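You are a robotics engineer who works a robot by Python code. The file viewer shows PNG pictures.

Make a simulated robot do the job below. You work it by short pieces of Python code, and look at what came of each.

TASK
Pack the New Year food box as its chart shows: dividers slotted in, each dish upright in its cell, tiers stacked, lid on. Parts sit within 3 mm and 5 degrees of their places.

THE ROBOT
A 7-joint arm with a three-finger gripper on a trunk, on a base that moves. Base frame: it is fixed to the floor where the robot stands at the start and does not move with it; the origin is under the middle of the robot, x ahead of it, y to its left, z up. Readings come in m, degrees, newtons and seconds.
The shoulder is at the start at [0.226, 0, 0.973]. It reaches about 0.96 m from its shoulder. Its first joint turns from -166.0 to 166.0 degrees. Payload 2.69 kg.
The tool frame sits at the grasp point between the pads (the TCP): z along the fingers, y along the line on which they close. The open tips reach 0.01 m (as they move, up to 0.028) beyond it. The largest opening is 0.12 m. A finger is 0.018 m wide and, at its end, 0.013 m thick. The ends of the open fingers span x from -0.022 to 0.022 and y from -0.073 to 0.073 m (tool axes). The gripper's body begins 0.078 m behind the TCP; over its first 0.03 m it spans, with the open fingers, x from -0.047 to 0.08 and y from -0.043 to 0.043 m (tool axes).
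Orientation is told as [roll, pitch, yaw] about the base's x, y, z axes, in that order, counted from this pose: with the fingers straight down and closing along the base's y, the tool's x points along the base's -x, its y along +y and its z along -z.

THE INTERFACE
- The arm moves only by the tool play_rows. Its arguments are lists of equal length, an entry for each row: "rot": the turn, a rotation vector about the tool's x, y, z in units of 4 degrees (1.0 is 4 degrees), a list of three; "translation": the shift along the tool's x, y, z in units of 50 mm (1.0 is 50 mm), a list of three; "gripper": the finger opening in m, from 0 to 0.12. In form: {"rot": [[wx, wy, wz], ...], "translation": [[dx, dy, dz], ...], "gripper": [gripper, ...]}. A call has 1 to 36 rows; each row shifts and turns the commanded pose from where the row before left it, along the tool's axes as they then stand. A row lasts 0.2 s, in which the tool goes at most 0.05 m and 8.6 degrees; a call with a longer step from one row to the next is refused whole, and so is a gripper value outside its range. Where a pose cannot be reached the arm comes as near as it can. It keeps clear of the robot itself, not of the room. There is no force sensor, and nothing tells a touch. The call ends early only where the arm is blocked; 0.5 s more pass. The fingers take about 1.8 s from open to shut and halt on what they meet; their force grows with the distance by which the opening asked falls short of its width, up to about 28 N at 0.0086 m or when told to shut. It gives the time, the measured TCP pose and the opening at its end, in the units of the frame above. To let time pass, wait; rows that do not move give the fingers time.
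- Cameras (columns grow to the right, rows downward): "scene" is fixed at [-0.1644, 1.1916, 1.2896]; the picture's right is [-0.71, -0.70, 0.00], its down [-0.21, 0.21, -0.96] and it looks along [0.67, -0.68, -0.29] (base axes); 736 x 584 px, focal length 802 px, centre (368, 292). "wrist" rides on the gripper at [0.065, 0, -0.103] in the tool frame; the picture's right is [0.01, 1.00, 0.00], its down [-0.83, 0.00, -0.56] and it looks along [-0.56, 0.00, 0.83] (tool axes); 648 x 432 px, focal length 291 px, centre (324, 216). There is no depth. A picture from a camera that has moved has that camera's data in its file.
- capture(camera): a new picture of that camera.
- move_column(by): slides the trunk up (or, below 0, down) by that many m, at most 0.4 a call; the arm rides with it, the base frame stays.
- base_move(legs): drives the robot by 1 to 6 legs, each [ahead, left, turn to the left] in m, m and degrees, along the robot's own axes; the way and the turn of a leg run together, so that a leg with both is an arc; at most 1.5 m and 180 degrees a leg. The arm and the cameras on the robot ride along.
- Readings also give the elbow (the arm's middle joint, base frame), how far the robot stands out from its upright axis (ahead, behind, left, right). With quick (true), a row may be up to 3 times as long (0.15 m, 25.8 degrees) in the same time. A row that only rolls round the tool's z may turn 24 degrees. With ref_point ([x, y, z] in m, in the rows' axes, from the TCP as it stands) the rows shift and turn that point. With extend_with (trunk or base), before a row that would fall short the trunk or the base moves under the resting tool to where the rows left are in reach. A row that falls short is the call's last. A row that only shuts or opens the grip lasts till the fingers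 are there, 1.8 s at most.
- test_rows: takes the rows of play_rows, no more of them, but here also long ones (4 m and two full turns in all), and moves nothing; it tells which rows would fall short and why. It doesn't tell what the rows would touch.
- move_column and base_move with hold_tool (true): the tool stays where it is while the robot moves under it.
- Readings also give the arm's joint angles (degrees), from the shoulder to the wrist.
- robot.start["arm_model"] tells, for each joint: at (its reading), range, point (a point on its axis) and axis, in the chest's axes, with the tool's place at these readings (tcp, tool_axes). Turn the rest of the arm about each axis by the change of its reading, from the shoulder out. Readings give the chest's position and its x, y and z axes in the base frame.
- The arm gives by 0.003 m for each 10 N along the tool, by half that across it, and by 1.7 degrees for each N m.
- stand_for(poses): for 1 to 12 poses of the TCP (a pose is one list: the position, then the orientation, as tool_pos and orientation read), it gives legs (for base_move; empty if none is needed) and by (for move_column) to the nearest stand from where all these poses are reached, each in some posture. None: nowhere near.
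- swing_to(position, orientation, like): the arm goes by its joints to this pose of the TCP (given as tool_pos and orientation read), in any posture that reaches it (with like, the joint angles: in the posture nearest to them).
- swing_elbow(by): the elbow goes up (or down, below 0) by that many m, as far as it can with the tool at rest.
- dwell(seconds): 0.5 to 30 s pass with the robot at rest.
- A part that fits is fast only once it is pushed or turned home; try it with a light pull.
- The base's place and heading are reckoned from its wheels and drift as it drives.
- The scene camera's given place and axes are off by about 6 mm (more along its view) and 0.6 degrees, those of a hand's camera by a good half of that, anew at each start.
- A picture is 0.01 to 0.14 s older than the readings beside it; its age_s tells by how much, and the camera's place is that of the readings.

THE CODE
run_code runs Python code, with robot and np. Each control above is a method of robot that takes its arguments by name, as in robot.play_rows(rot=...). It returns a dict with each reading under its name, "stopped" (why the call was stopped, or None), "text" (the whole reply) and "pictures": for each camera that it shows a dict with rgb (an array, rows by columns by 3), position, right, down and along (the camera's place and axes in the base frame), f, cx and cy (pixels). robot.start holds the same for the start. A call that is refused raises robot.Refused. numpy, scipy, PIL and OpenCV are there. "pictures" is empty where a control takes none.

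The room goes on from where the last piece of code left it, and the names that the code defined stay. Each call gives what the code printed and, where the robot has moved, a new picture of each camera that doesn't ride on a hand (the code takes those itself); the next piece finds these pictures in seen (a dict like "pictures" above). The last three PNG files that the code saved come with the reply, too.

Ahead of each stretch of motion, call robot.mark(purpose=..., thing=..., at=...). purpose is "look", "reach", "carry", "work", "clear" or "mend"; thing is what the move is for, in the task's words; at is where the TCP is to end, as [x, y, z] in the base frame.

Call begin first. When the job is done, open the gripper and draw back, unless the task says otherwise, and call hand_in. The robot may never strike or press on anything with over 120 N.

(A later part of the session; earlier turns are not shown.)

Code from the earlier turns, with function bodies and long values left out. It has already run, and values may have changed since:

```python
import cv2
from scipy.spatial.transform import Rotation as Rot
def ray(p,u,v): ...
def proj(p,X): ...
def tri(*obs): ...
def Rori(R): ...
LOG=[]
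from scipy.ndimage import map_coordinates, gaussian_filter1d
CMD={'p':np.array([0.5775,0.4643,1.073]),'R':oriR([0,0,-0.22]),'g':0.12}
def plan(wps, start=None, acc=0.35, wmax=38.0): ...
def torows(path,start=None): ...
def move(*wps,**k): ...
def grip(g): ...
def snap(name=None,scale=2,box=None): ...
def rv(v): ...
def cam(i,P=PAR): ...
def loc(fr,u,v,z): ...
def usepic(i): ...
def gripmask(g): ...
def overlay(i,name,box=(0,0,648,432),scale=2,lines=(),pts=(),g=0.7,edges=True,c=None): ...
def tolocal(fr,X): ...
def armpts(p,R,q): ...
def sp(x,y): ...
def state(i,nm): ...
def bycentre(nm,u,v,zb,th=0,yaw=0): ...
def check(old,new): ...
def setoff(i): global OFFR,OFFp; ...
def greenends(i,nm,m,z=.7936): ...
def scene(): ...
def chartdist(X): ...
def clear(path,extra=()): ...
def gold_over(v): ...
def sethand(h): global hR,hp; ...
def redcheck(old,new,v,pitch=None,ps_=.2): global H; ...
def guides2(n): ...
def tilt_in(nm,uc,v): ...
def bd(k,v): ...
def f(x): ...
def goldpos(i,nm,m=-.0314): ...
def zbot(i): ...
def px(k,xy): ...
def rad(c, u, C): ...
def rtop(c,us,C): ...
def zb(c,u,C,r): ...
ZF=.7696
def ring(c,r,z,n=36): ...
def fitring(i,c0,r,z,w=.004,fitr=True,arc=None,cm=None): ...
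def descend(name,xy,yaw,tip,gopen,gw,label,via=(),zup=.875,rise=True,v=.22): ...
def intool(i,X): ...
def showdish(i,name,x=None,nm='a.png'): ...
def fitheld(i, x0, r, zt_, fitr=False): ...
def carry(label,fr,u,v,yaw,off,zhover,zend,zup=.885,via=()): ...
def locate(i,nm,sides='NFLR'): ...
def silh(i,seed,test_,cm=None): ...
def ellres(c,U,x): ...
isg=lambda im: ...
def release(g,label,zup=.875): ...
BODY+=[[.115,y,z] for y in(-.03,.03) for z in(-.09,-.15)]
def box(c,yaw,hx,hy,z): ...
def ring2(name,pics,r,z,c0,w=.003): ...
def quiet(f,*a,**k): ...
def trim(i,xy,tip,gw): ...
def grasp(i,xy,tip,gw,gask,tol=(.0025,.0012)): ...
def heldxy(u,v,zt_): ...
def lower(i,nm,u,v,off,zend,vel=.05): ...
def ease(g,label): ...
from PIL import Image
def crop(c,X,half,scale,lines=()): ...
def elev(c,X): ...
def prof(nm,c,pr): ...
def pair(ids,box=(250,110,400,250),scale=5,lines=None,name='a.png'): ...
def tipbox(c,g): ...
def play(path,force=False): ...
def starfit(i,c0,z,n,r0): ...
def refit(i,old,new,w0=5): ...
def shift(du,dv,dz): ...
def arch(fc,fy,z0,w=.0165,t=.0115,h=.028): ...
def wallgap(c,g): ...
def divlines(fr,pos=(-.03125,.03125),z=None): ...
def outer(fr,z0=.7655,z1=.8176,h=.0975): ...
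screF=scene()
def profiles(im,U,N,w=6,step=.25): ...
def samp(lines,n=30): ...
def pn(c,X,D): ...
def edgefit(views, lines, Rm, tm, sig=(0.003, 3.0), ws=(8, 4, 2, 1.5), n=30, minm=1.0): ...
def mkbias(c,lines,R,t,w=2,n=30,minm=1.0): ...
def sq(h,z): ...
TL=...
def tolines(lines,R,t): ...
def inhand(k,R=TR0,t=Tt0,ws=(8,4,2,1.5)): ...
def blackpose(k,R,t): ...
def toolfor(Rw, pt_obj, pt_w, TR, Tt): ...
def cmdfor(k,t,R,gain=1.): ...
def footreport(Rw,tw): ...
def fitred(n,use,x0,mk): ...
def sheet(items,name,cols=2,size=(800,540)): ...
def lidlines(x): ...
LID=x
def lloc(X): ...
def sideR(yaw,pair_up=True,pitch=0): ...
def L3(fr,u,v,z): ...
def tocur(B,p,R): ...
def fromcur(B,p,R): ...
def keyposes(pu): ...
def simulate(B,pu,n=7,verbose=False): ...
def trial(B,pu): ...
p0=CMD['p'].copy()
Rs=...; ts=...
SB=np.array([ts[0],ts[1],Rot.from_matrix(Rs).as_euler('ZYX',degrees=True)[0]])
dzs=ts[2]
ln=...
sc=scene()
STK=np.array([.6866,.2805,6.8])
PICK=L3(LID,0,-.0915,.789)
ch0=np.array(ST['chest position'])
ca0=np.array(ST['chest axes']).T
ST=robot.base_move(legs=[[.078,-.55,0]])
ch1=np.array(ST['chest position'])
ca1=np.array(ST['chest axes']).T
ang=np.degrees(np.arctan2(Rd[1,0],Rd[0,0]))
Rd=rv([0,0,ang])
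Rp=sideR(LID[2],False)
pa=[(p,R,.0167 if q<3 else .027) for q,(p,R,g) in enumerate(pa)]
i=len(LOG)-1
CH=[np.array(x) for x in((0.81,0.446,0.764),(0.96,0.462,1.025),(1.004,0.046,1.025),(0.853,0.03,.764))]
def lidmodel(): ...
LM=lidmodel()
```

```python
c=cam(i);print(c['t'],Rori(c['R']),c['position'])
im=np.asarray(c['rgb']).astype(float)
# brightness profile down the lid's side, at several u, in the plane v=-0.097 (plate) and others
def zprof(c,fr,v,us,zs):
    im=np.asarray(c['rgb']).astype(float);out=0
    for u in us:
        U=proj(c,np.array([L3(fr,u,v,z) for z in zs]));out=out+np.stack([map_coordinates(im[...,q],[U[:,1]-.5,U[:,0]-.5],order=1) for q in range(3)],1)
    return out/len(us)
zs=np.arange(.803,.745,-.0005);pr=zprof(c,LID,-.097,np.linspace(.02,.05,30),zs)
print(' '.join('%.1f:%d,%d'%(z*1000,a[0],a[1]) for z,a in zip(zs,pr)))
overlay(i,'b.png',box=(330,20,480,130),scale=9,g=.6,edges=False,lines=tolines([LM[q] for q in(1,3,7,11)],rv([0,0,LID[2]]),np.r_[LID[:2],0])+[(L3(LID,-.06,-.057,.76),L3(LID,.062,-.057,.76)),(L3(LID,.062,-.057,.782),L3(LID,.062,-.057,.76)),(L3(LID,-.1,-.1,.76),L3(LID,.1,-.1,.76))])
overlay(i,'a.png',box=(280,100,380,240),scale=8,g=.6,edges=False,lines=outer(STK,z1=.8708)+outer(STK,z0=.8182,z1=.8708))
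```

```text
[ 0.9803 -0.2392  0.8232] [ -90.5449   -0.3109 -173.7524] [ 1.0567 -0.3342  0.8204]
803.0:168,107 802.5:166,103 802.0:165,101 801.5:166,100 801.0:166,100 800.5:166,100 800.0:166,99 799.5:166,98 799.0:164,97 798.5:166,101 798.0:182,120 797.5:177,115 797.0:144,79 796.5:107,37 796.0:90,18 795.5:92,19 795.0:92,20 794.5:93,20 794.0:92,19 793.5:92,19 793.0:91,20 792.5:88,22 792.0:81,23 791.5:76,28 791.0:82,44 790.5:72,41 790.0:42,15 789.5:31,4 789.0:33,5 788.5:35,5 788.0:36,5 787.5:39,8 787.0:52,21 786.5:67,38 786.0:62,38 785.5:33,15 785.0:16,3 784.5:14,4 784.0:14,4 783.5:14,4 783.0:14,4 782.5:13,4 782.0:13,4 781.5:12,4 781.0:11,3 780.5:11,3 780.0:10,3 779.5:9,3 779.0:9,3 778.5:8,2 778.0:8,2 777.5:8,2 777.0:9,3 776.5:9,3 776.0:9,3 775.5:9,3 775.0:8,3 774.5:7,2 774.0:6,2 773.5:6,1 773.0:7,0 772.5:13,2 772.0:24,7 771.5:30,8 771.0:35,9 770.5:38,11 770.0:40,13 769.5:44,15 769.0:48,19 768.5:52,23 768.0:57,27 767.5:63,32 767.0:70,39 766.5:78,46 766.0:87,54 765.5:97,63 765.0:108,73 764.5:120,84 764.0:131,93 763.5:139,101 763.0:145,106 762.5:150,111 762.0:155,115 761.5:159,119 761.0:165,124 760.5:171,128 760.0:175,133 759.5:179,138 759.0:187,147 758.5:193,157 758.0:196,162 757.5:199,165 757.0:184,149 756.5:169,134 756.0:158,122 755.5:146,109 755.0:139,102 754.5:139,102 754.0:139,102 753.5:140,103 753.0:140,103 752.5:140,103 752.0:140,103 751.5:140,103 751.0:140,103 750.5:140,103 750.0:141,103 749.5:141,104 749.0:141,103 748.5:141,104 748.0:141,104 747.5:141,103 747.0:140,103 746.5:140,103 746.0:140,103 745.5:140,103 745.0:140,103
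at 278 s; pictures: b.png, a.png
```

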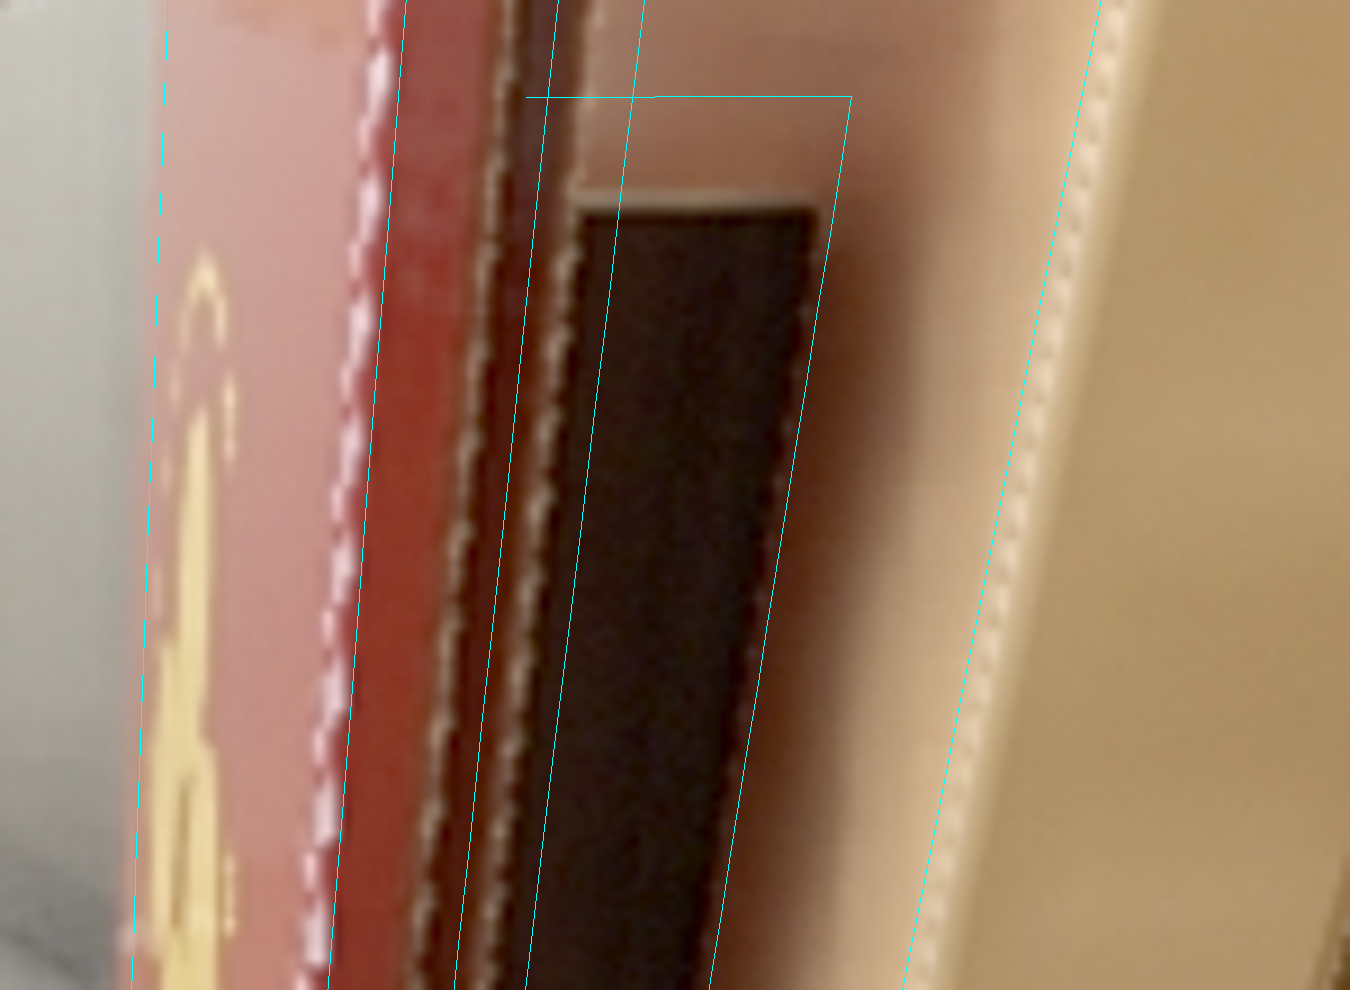

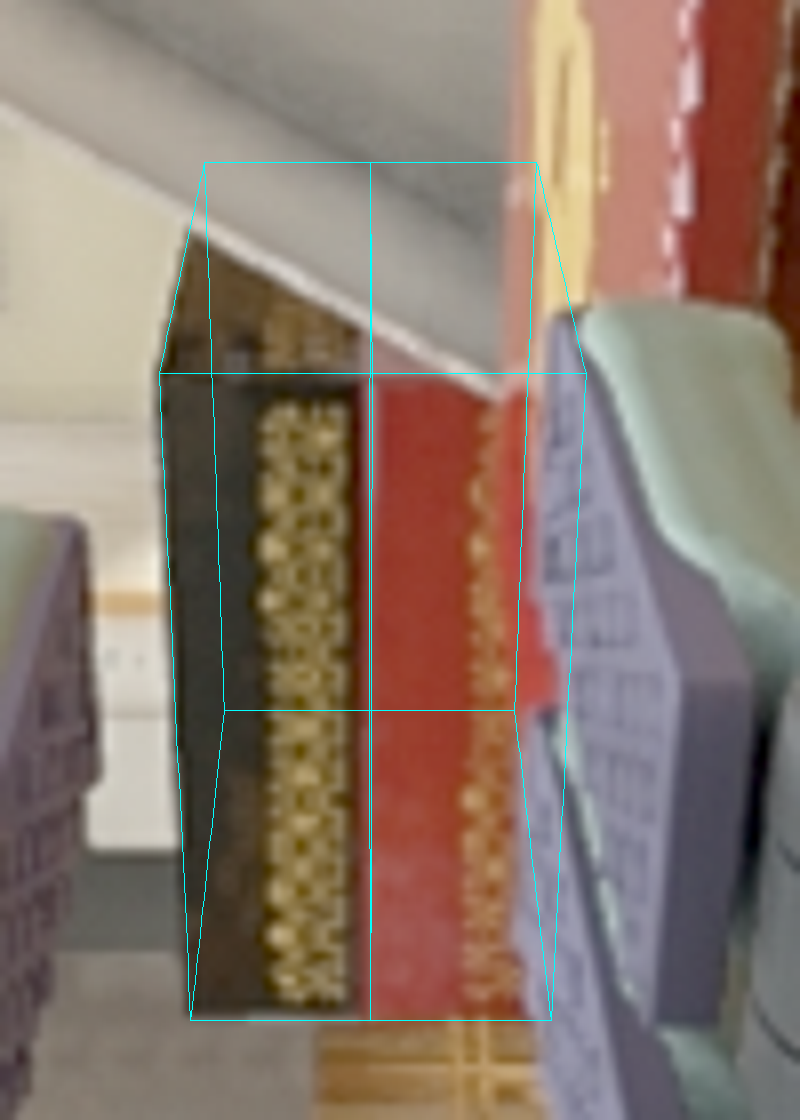

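```python
p,Rc_=cmdfor(i,L3(LID,0,-.138,.791),Rp)
move(dict(p=p,R=Rc_,g=.0235,v=.07))
snap();j=len(LOG)-1;usepic(j);c=cam(j);print(tolocal(LID,c['t'])*1000,Rori(c['R']))
def lidmodel(dz=.0018): return sq(.097,.7963+dz)+sq(.097,.7883+dz)+sq(.0902,.7824+dz)+[([a*.097,b*.097,.7883+dz],[a*.097,b*.097,.7963+dz]) for a,b in((-1,-1),(-1,1),(1,1),(1,-1))]
LM=lidmodel()
overlay(j,'a.png',lines=tolines([LM[q] for q in(3,7,11,12)],rv([0,0,LID[2]]),np.r_[LID[:2],0])+[(CH[q],CH[(q+1)%4]) for q in (1,2)],g=.7,edges=False)
overlay(j,'b.png',box=(244,0,424,360),scale=4,g=.55,edges=False)
```

```text
t 279.6 rows 4 pos [0.9781, -0.2116, 0.7918] [-90.2, -0.1, -173.9] open 0.0239 | err mm [1.7 1.3 2. ] deg [0.7  0.49 0.32] | q [47.3, 60.4, -69.7, 59.7, -35.2, 89.8, 0.6] chest z 0.9729
pic 121
[   0.0853 -137.5984  791.3478] [ -90.1861   -0.0557 -173.8385]
at 280 s; pictures: scene, a.png, b.png
```

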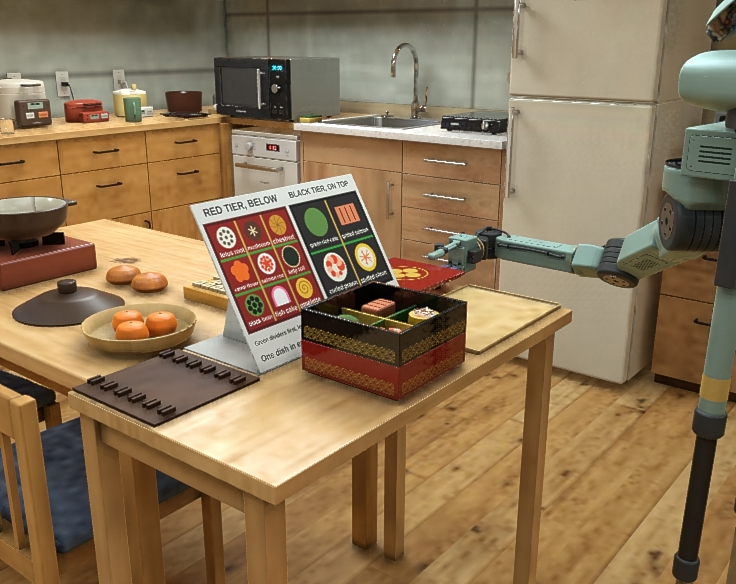

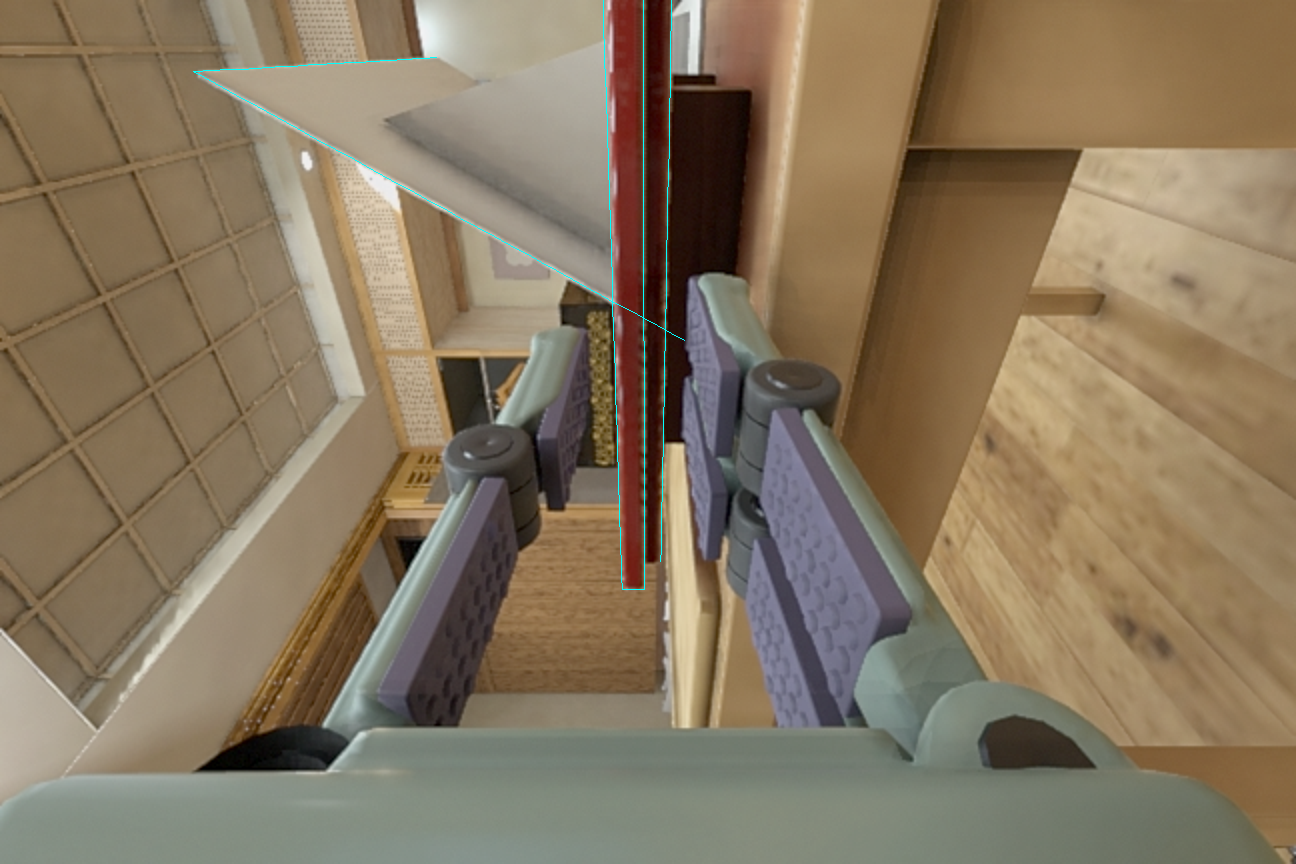

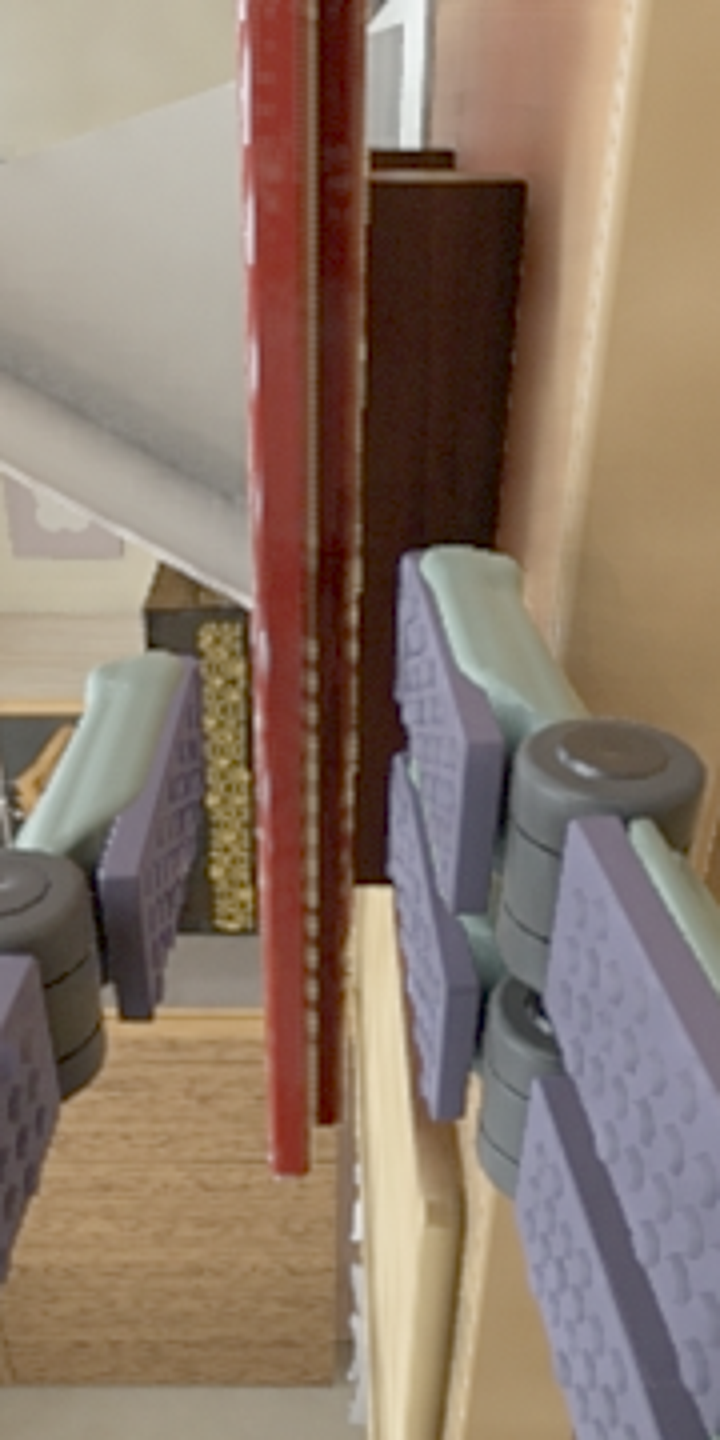

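```python
def bearing(c,u,v,fr):
    o,d=ray(c,u,v);o=tolocal(fr,o);d=rv([0,0,-fr[2]])@d;return o,d
for nm,(u,v) in dict(railfar=(360,181/4),railnear=(338,884/4),rail2far=(347,150/4),NR=(317,1176/4),plugNR=(326,1125/4)).items():
    o,d=bearing(c,u,v,LID);print(nm,[(vv,round((o[0]+d[0]*(vv/1000-o[1])/d[1])*1000,1)) for vv in((-62,-57,-52) if 'rail' in nm and '2' not in nm else ((41,46) if '2' in nm else (-99,-97,-90)))])
o,d=bearing(c,244+526/4,182/4,LID);print('rail foot',[(vv,round((o[2]+d[2]*(vv/1000-o[1])/d[1])*1000,1)) for vv in(-62,-57,-52)])
o,d=bearing(c,244+455/4,150/4,LID);print('rail2 foot',[(vv,round((o[2]+d[2]*(vv/1000-o[1])/d[1])*1000,1)) for vv in(36,41,46)])
o,d=bearing(cam(120),330+818/9,20+208/9,LID);print('rail foot 120',[(vv,round((o[2]+d[2]*(vv/1000-o[1])/d[1])*1000,1)) for vv in(-62,-57,-52)])
```

```text
railfar [(-62, np.float64(56.1)), (-57, np.float64(55.8)), (-52, np.float64(55.5))]
railnear [(-62, np.float64(-56.8)), (-57, np.float64(-60.3)), (-52, np.float64(-63.7))]
rail2far [(41, np.float64(55.8)), (46, np.float64(55.6))]
NR [(-99, np.float64(-94.1)), (-97, np.float64(-96.4)), (-90, np.float64(-104.3))]
plugNR [(-99, np.float64(-81.4)), (-97, np.float64(-83.5)), (-90, np.float64(-90.8))]
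rail foot [(-62, np.float64(761.8)), (-57, np.float64(761.0)), (-52, np.float64(760.3))]
rail2 foot [(36, np.float64(761.5)), (41, np.float64(761.0)), (46, np.float64(760.5))]
rail foot 120 [(-62, np.float64(762.5)), (-57, np.float64(761.1)), (-52, np.float64(759.7))]
at 280 s; pictures: none, as the robot has not moved
```

```python
p,Rc_=cmdfor(j,L3(LID,-.002,-.0905,.7911),Rp)
robot.mark(purpose='reach',thing='lid',at=L3(LID,-.002,-.0905,.7911).tolist())
move(dict(p=p,R=Rc_,v=.05))
snap();j2=len(LOG)-1;usepic(j2);c=cam(j2);print(tolocal(LID,c['t'])*1000,Rori(c['R']))
overlay(j2,'a.png',box=(224,0,448,380),scale=4,lines=tolines([LM[q] for q in(3,7,11,12)],rv([0,0,LID[2]]),np.r_[LID[:2],0]),g=.55,edges=False)
```

```text
t 281.0 rows 6 pos [0.9688, -0.1648, 0.7918] [-89.7, 0.4, -174.2] open 0.0239 | err mm [-0.6  1.5  2.3] deg [0.43 0.01 0.18] | q [47.6, 58.2, -70.9, 67.6, -37.2, 82.8, 2.9] chest z 0.9729
pic 122
[ -2.8836 -89.9389 791.5347] [ -89.6799    0.4083 -174.2031]
at 281 s; pictures: scene, a.png
```

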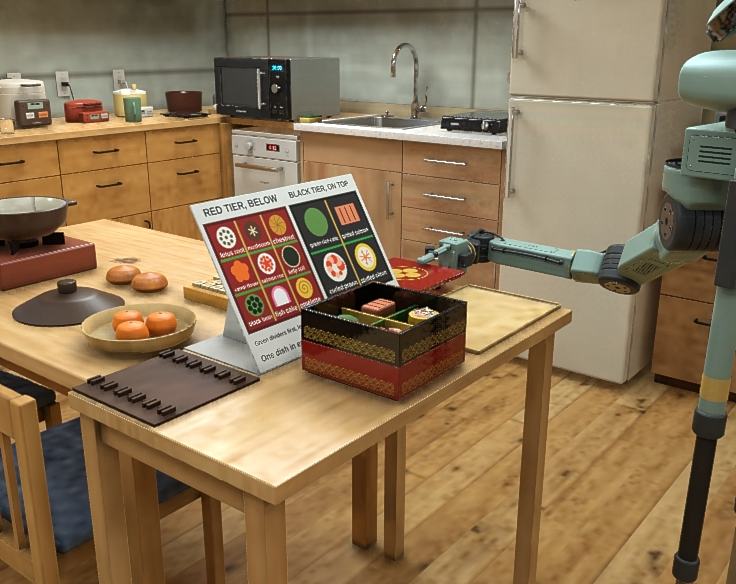

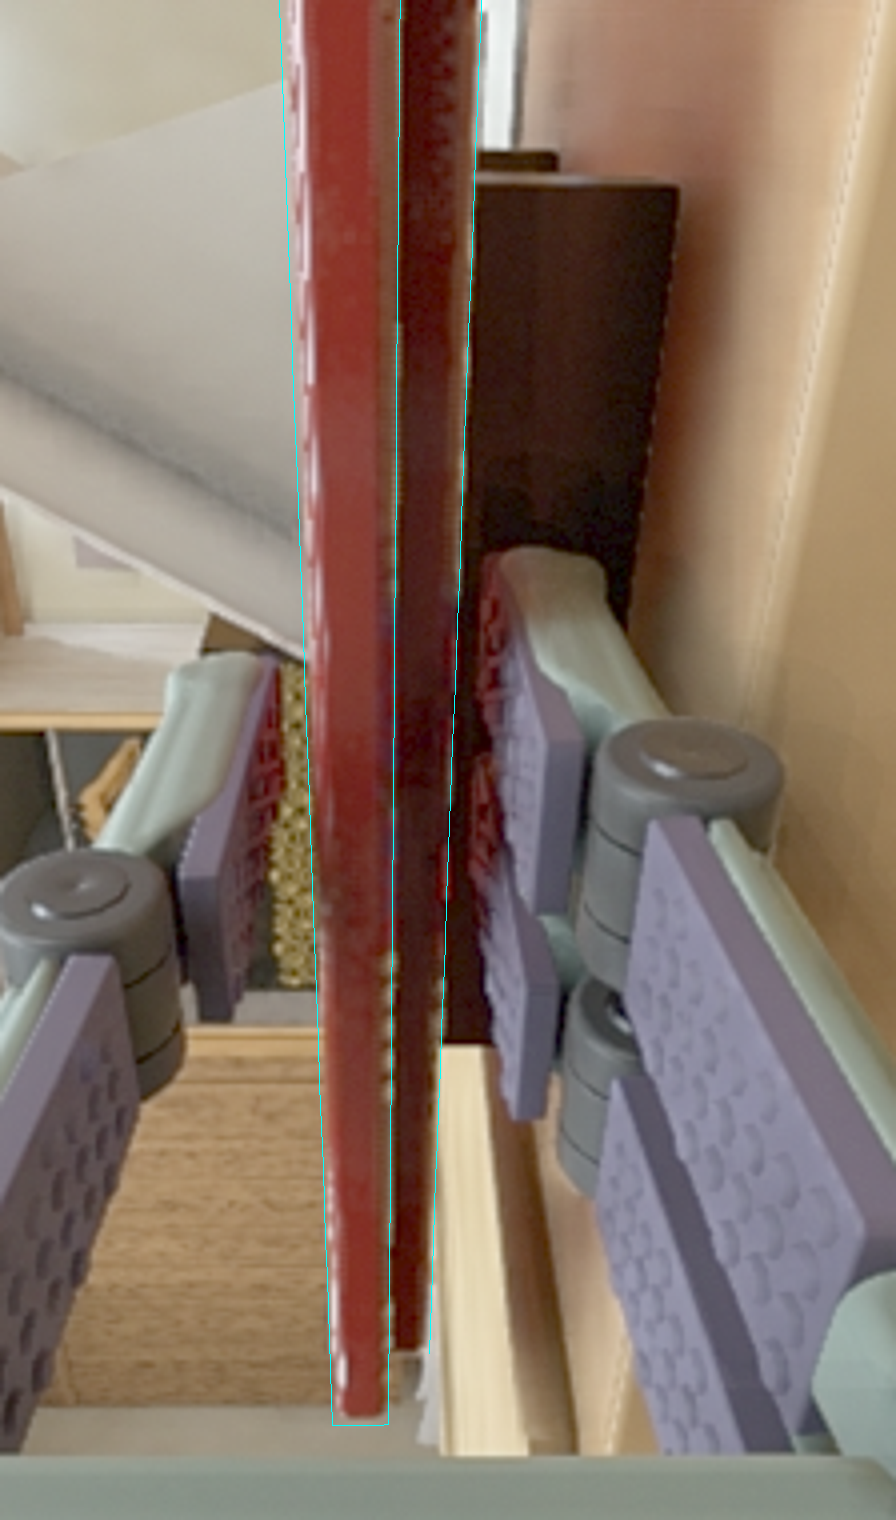

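```python
for nm,a,b in(('NR',(317,1176/4),(224+362/4,1416/4)),('plugNR',(326,1125/4),(224+406/4,1350/4)),('railnear',(338,884/4),(224+470/4,1044/4))):
    X,e=tri((cam(121),*a),(cam(122),*b));print(nm,lloc(X),e)
grip(0.0);snap();jl=len(LOG)-1;usepic(jl);scL0=scene()
eu=rv([0,0,LID[2]])[:,0];ev=rv([0,0,LID[2]])[:,1]
robot.mark(purpose='carry',thing='lid',at=L3(STK,0,-.131,.878).tolist())
move(dict(p=CMD['p']+[0,0,.02]-ev*.003,R=rv(eu*.8)@CMD['R'],v=.04))
snap();k=len(LOG)-1;usepic(k);sc=scene()
W=Image.new('RGB',(1400,1140))
for q,n in enumerate((jl,k)):
    overlay(n,'a.png',box=(204,0,437,380),scale=3,g=.55,edges=False);W.paste(Image.open('a.png').copy(),(q*700,0))
W.save('a.png')
sheet([(scL0,(370,220,510,310),()),(sc,(370,220,510,310),())],'b.png')
```

```text
NR [-100.1  -93.7  794. ] [0.0, 0.0]
plugNR [-93.7 -87.2 787.4] [0.0001, 0.0001]
railnear [-60.3 -56.9 777.8] [0.0003, 0.0003]
t 282.0 rows 1 pos [0.9689, -0.165, 0.7913] [-89.6, 0.2, -174.3] open 0.0142 | err mm [-0.5  1.3  1.8] deg [0.31 0.2  0.07] | q [47.6, 58.2, -71.0, 67.5, -37.2, 82.8, 3.0] chest z 0.9729
pic 123
t 283.2 rows 4 pos [0.9702, -0.1698, 0.8102] [-90.5, 0.0, -174.2] open 0.0142 | err mm [ 0.5 -0.5  0.7] deg [0.39 0.41 0.18] | q [47.8, 59.1, -70.0, 68.4, -36.1, 82.9, 4.6] chest z 0.9729
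pic 124
at 283 s; pictures: scene, a.png, b.png
```

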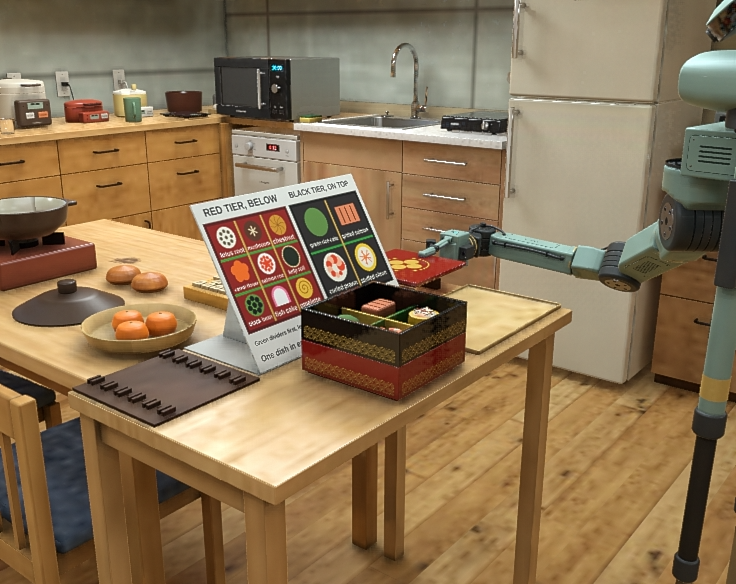

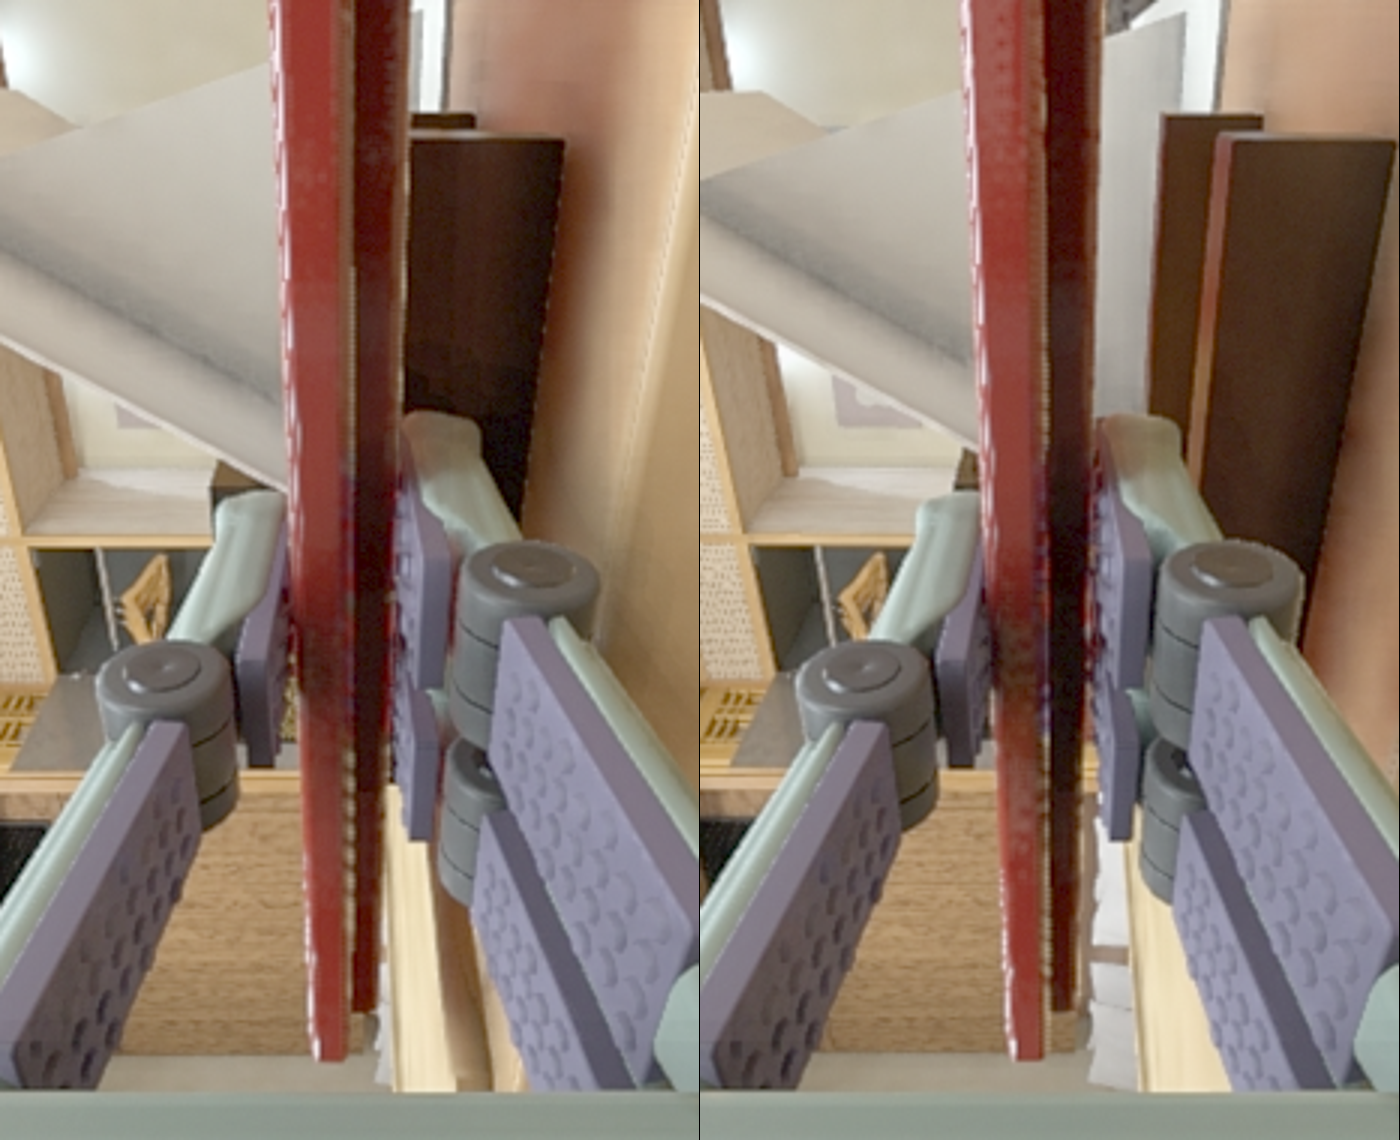

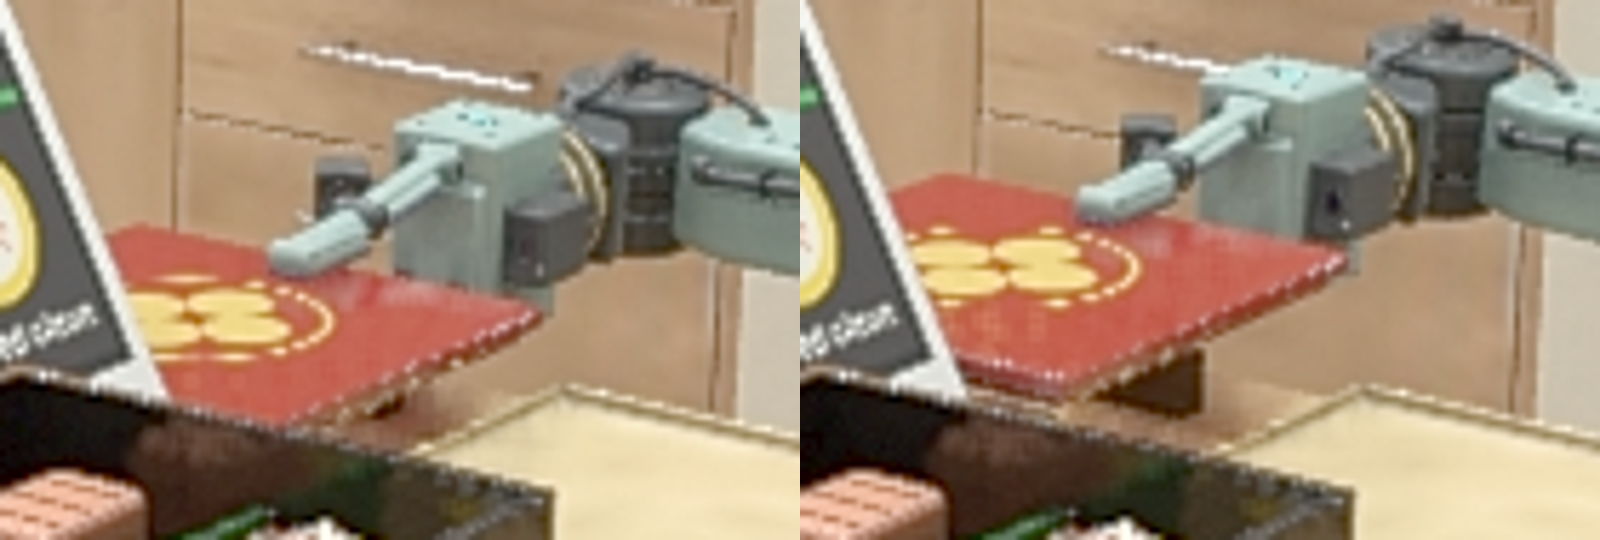

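```python
LM0=sq(.097,0)+sq(.097,-.008)+sq(.0902,-.014)+[([a*.097,b*.097,-.008],[a*.097,b*.097,0]) for a,b in((-1,-1),(-1,1),(1,1),(1,-1))]   # origin: top centre
DR=rv([0,0,6])@np.array([-.0031,.0033,0])   # new readings = old coordinates + DR
mk=np.zeros((584,736),np.uint8)
cv2.fillConvexPoly(mk,np.array([[340,175],[357,175],[410,305],[340,330]]),1)
cv2.fillConvexPoly(mk,np.array([[374,280],[470,298],[470,360],[300,360],[300,310]]),1)
cv2.fillConvexPoly(mk,np.array([[416,250],[440,225],[470,225],[462,262],[432,259],[418,260]]),1)
Rl0,tl0=rv([0,0,6.0]),np.array([LID[0],LID[1],.7975])
Ra,ta=edgefit([(screF,mk*0+np.uint8(np.arange(736)[None,:]<392),None,[2,3,4,5],.4)],LM0,Rl0,tl0,sig=(.001,.3),ws=(2,1.5,1.2));print(ta,Rot.from_matrix(Ra).as_euler('ZYX',degrees=True))
g0=Ra,ta+cam(k)['t']-cam(jl)['t']
Rb,tb=edgefit([(sc,mk,None,[2,3,4,5],.4)],LM0,*g0,sig=(.001,1.5),ws=(3,2,1.5,1.2));print(tb,Rot.from_matrix(Rb).as_euler('ZYX',degrees=True))
overlay(0,'a.png',box=(370,220,490,310),scale=10,c=sc,lines=tolines(LM0[:6],Rb,tb),g=.7,edges=False)
# lid in the tool frame
c=cam(jl);LR0=c['R'].T@Rl0;Lt0=c['R'].T@(np.array([LID[0],LID[1],.7981])+DR-c['t']);print(LR0.round(4),Lt0)
```

```text
n [63] inl 56 dx [-0.4 -0.1 -1.6] [-0.67 -0.13 -0.  ] sd [0.85 0.89 0.44 0.21 0.17 0.26]
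[ 0.9621 -0.0754  0.7959] [ 6.0002 -0.0605 -0.6772]
n [48] inl 44 dx [ 0.   0.2 -1.1] [-0.69 -0.12  0.21] sd [0.77 0.88 0.37 0.19 0.16 0.35]
[ 0.9623 -0.0798  0.8148] [ 6.2116 -0.1031 -1.3802]
[[ 1.     -0.0052  0.0033]
 [ 0.0032 -0.006  -1.    ]
 [ 0.0052  1.     -0.006 ]] [-0.0011 -0.0079  0.0937]
at 283 s; pictures: a.png
```

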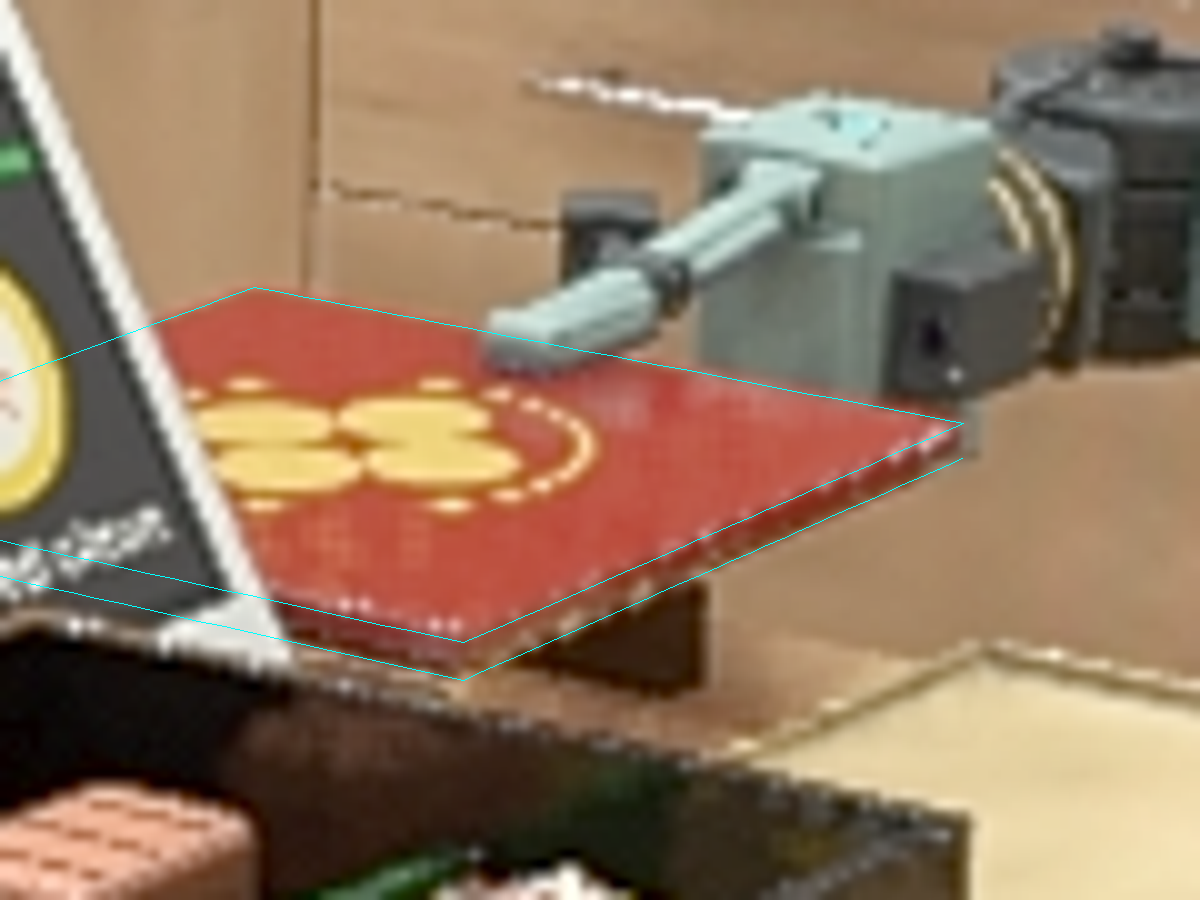

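```python
ZRIM=.8728
SN=np.r_[STK[:2]+DR[:2],STK[2]];RS=rv([0,0,SN[2]]);eu=RS[:,0];ev=RS[:,1]
LR1=rv([0,-.3,0])@np.array([[1,0,0],[0,0,-1],[0,1,0.]])@rv([-1.1,0,0]);print(LR1.round(4))
Lt1=np.array([-.0011,-.0071,-.0033+.025])+LR1@[0,.097-.025,0]
t,R=toolfor(RS,[0,0,-.014],L3(SN,-.002,-.040,ZRIM+.012),LR1,Lt1);print(t,Rori(R))
p,Rc_=cmdfor(k,t,R)
w1=L3(LID,-.03,-.105,p[2]+.004);w2=L3(SN,-.002,-.46,p[2]+.006)
pa=plan([dict(p=w1,v=.12,r=.04),dict(p=w2,v=.18,r=.07,R=Rc_),dict(p=p,v=.18)],acc=.28)
ex=[tuple(Lt1+LR1@[a*.097,b*.097,z]) for a in(-1,0,1) for b in(-1,1) for z in(0,-.014)]
print(len(pa),min(chartdist(pp+RR_@e) for pp,RR_,g in pa for e in ex),min(chartdist(pp+RR_@e) for pp,RR_,g in pa for e in BODY))
print(robot.test_rows(**torows(pa))['text'])
q=np.array(ST['joint angles'])
for pp,RR_,g in pa[::4]+[pa[-1]]:
    pts,q,e=armpts(pp,RR_,q);print(pp.round(3),'elbow',pts[3].round(2),'wrist',pts[5].round(2),q.round(0))
```

```text
[[ 1.     -0.0052 -0.0001]
 [ 0.      0.0192 -0.9998]
 [ 0.0052  0.9998  0.0192]]
[0.698  0.1507 0.8913] [ -91.1      -0.0058 -173.4999]
21 0.0158493819717489 0.07046234761678952
every row is in reach
[ 0.968 -0.17   0.815] elbow [ 0.63 -0.46  0.8 ] wrist [ 0.99 -0.4   0.81] [ 49.  60. -71.  69. -35.  82.   5.]
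[ 0.927 -0.181  0.89 ] elbow [ 0.61 -0.5   0.82] wrist [ 0.95 -0.42  0.89] [ 57.  63. -71.  84. -33.  78.  14.]
[ 0.79  -0.175  0.896] elbow [ 0.5  -0.53  0.78] wrist [ 0.82 -0.41  0.89] [ 78.  56. -79. 114. -36.  71.  22.]
[ 0.723 -0.068  0.894] elbow [ 0.49 -0.52  0.76] wrist [ 0.75 -0.3   0.89] [ 79.  53. -88. 131. -46.  55.  30.]
[0.707 0.071 0.892] elbow [ 0.59 -0.48  0.78] wrist [ 0.73 -0.16  0.89] [ 57.  57. -92. 133. -62.  31.  40.]
[0.698 0.152 0.89 ] elbow [ 0.67 -0.43  0.82] wrist [ 0.72 -0.08  0.89] [ 42.  65. -93. 130. -73.  16.  51.]
[0.698 0.152 0.89 ] elbow [ 0.67 -0.43  0.81] wrist [ 0.72 -0.08  0.89] [ 42.  64. -93. 130. -73.  17.  52.]
at 283 s; pictures: scene
```

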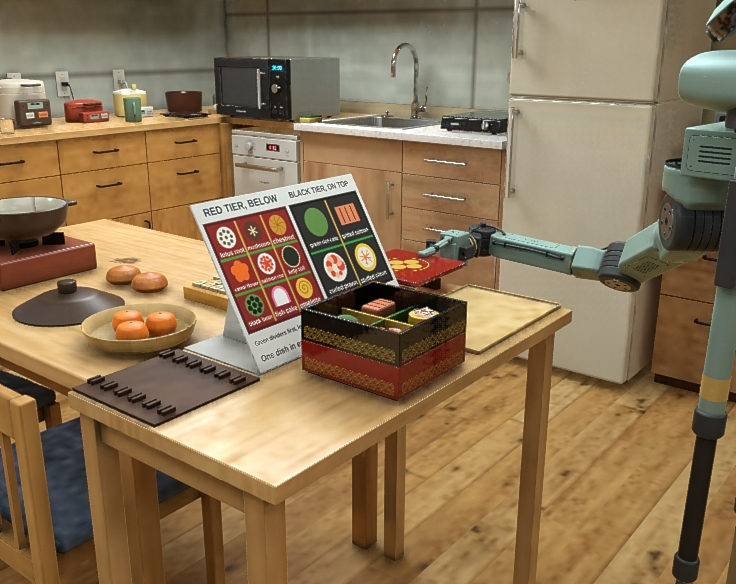

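```python
print([round(min(chartdist(pp+RR_@e) for e in ex),3) for pp,RR_,g in pa])
robot.mark(purpose='carry',thing='lid',at=(t-[0,0,.012]).tolist())
play(pa);print(ST['elbow'])
snap();k=len(LOG)-1;usepic(k);sc=scene();c=cam(k)
Rw=c['R']@LR1;tw=c['t']+c['R']@Lt1
def stackl(fr,dz=.002): return outer(fr,z0=.7655+dz,z1=.8708+dz)+outer(fr,z0=.8182+dz,z1=.8708+dz)
overlay(k,'a.png',lines=tolines([LM0[q] for q in(3,7,11,12)],Rw,tw)+stackl(SN),g=.6,edges=False)
overlay(0,'b.png',box=(280,240,520,410),scale=6,c=sc,lines=tolines(LM0[:6],Rw,tw-DR-[0,0,.002])+outer(STK,z1=.8708),g=.7,edges=False)
```

```text
[np.float64(0.018), np.float64(0.02), np.float64(0.023), np.float64(0.026), np.float64(0.026), np.float64(0.021), np.float64(0.016), np.float64(0.025), np.float64(0.053), np.float64(0.08), np.float64(0.097), np.float64(0.101), np.float64(0.101), np.float64(0.101), np.float64(0.101), np.float64(0.1), np.float64(0.1), np.float64(0.1), np.float64(0.1), np.float64(0.1), np.float64(0.1)]
t 288.1 rows 21 pos [0.6961, 0.1507, 0.8941] [-91.2, 0.3, -173.5] open 0.0142 | err mm [-1.9 -1.1  3.9] deg [0.54 0.13 0.18] | q [41.5, 62.8, -92.3, 129.8, -73.5, 18.0, 52.0] chest z 0.9726
[0.6628, -0.432, 0.8076]
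pic 125
at 288 s; pictures: scene, a.png, b.png
```

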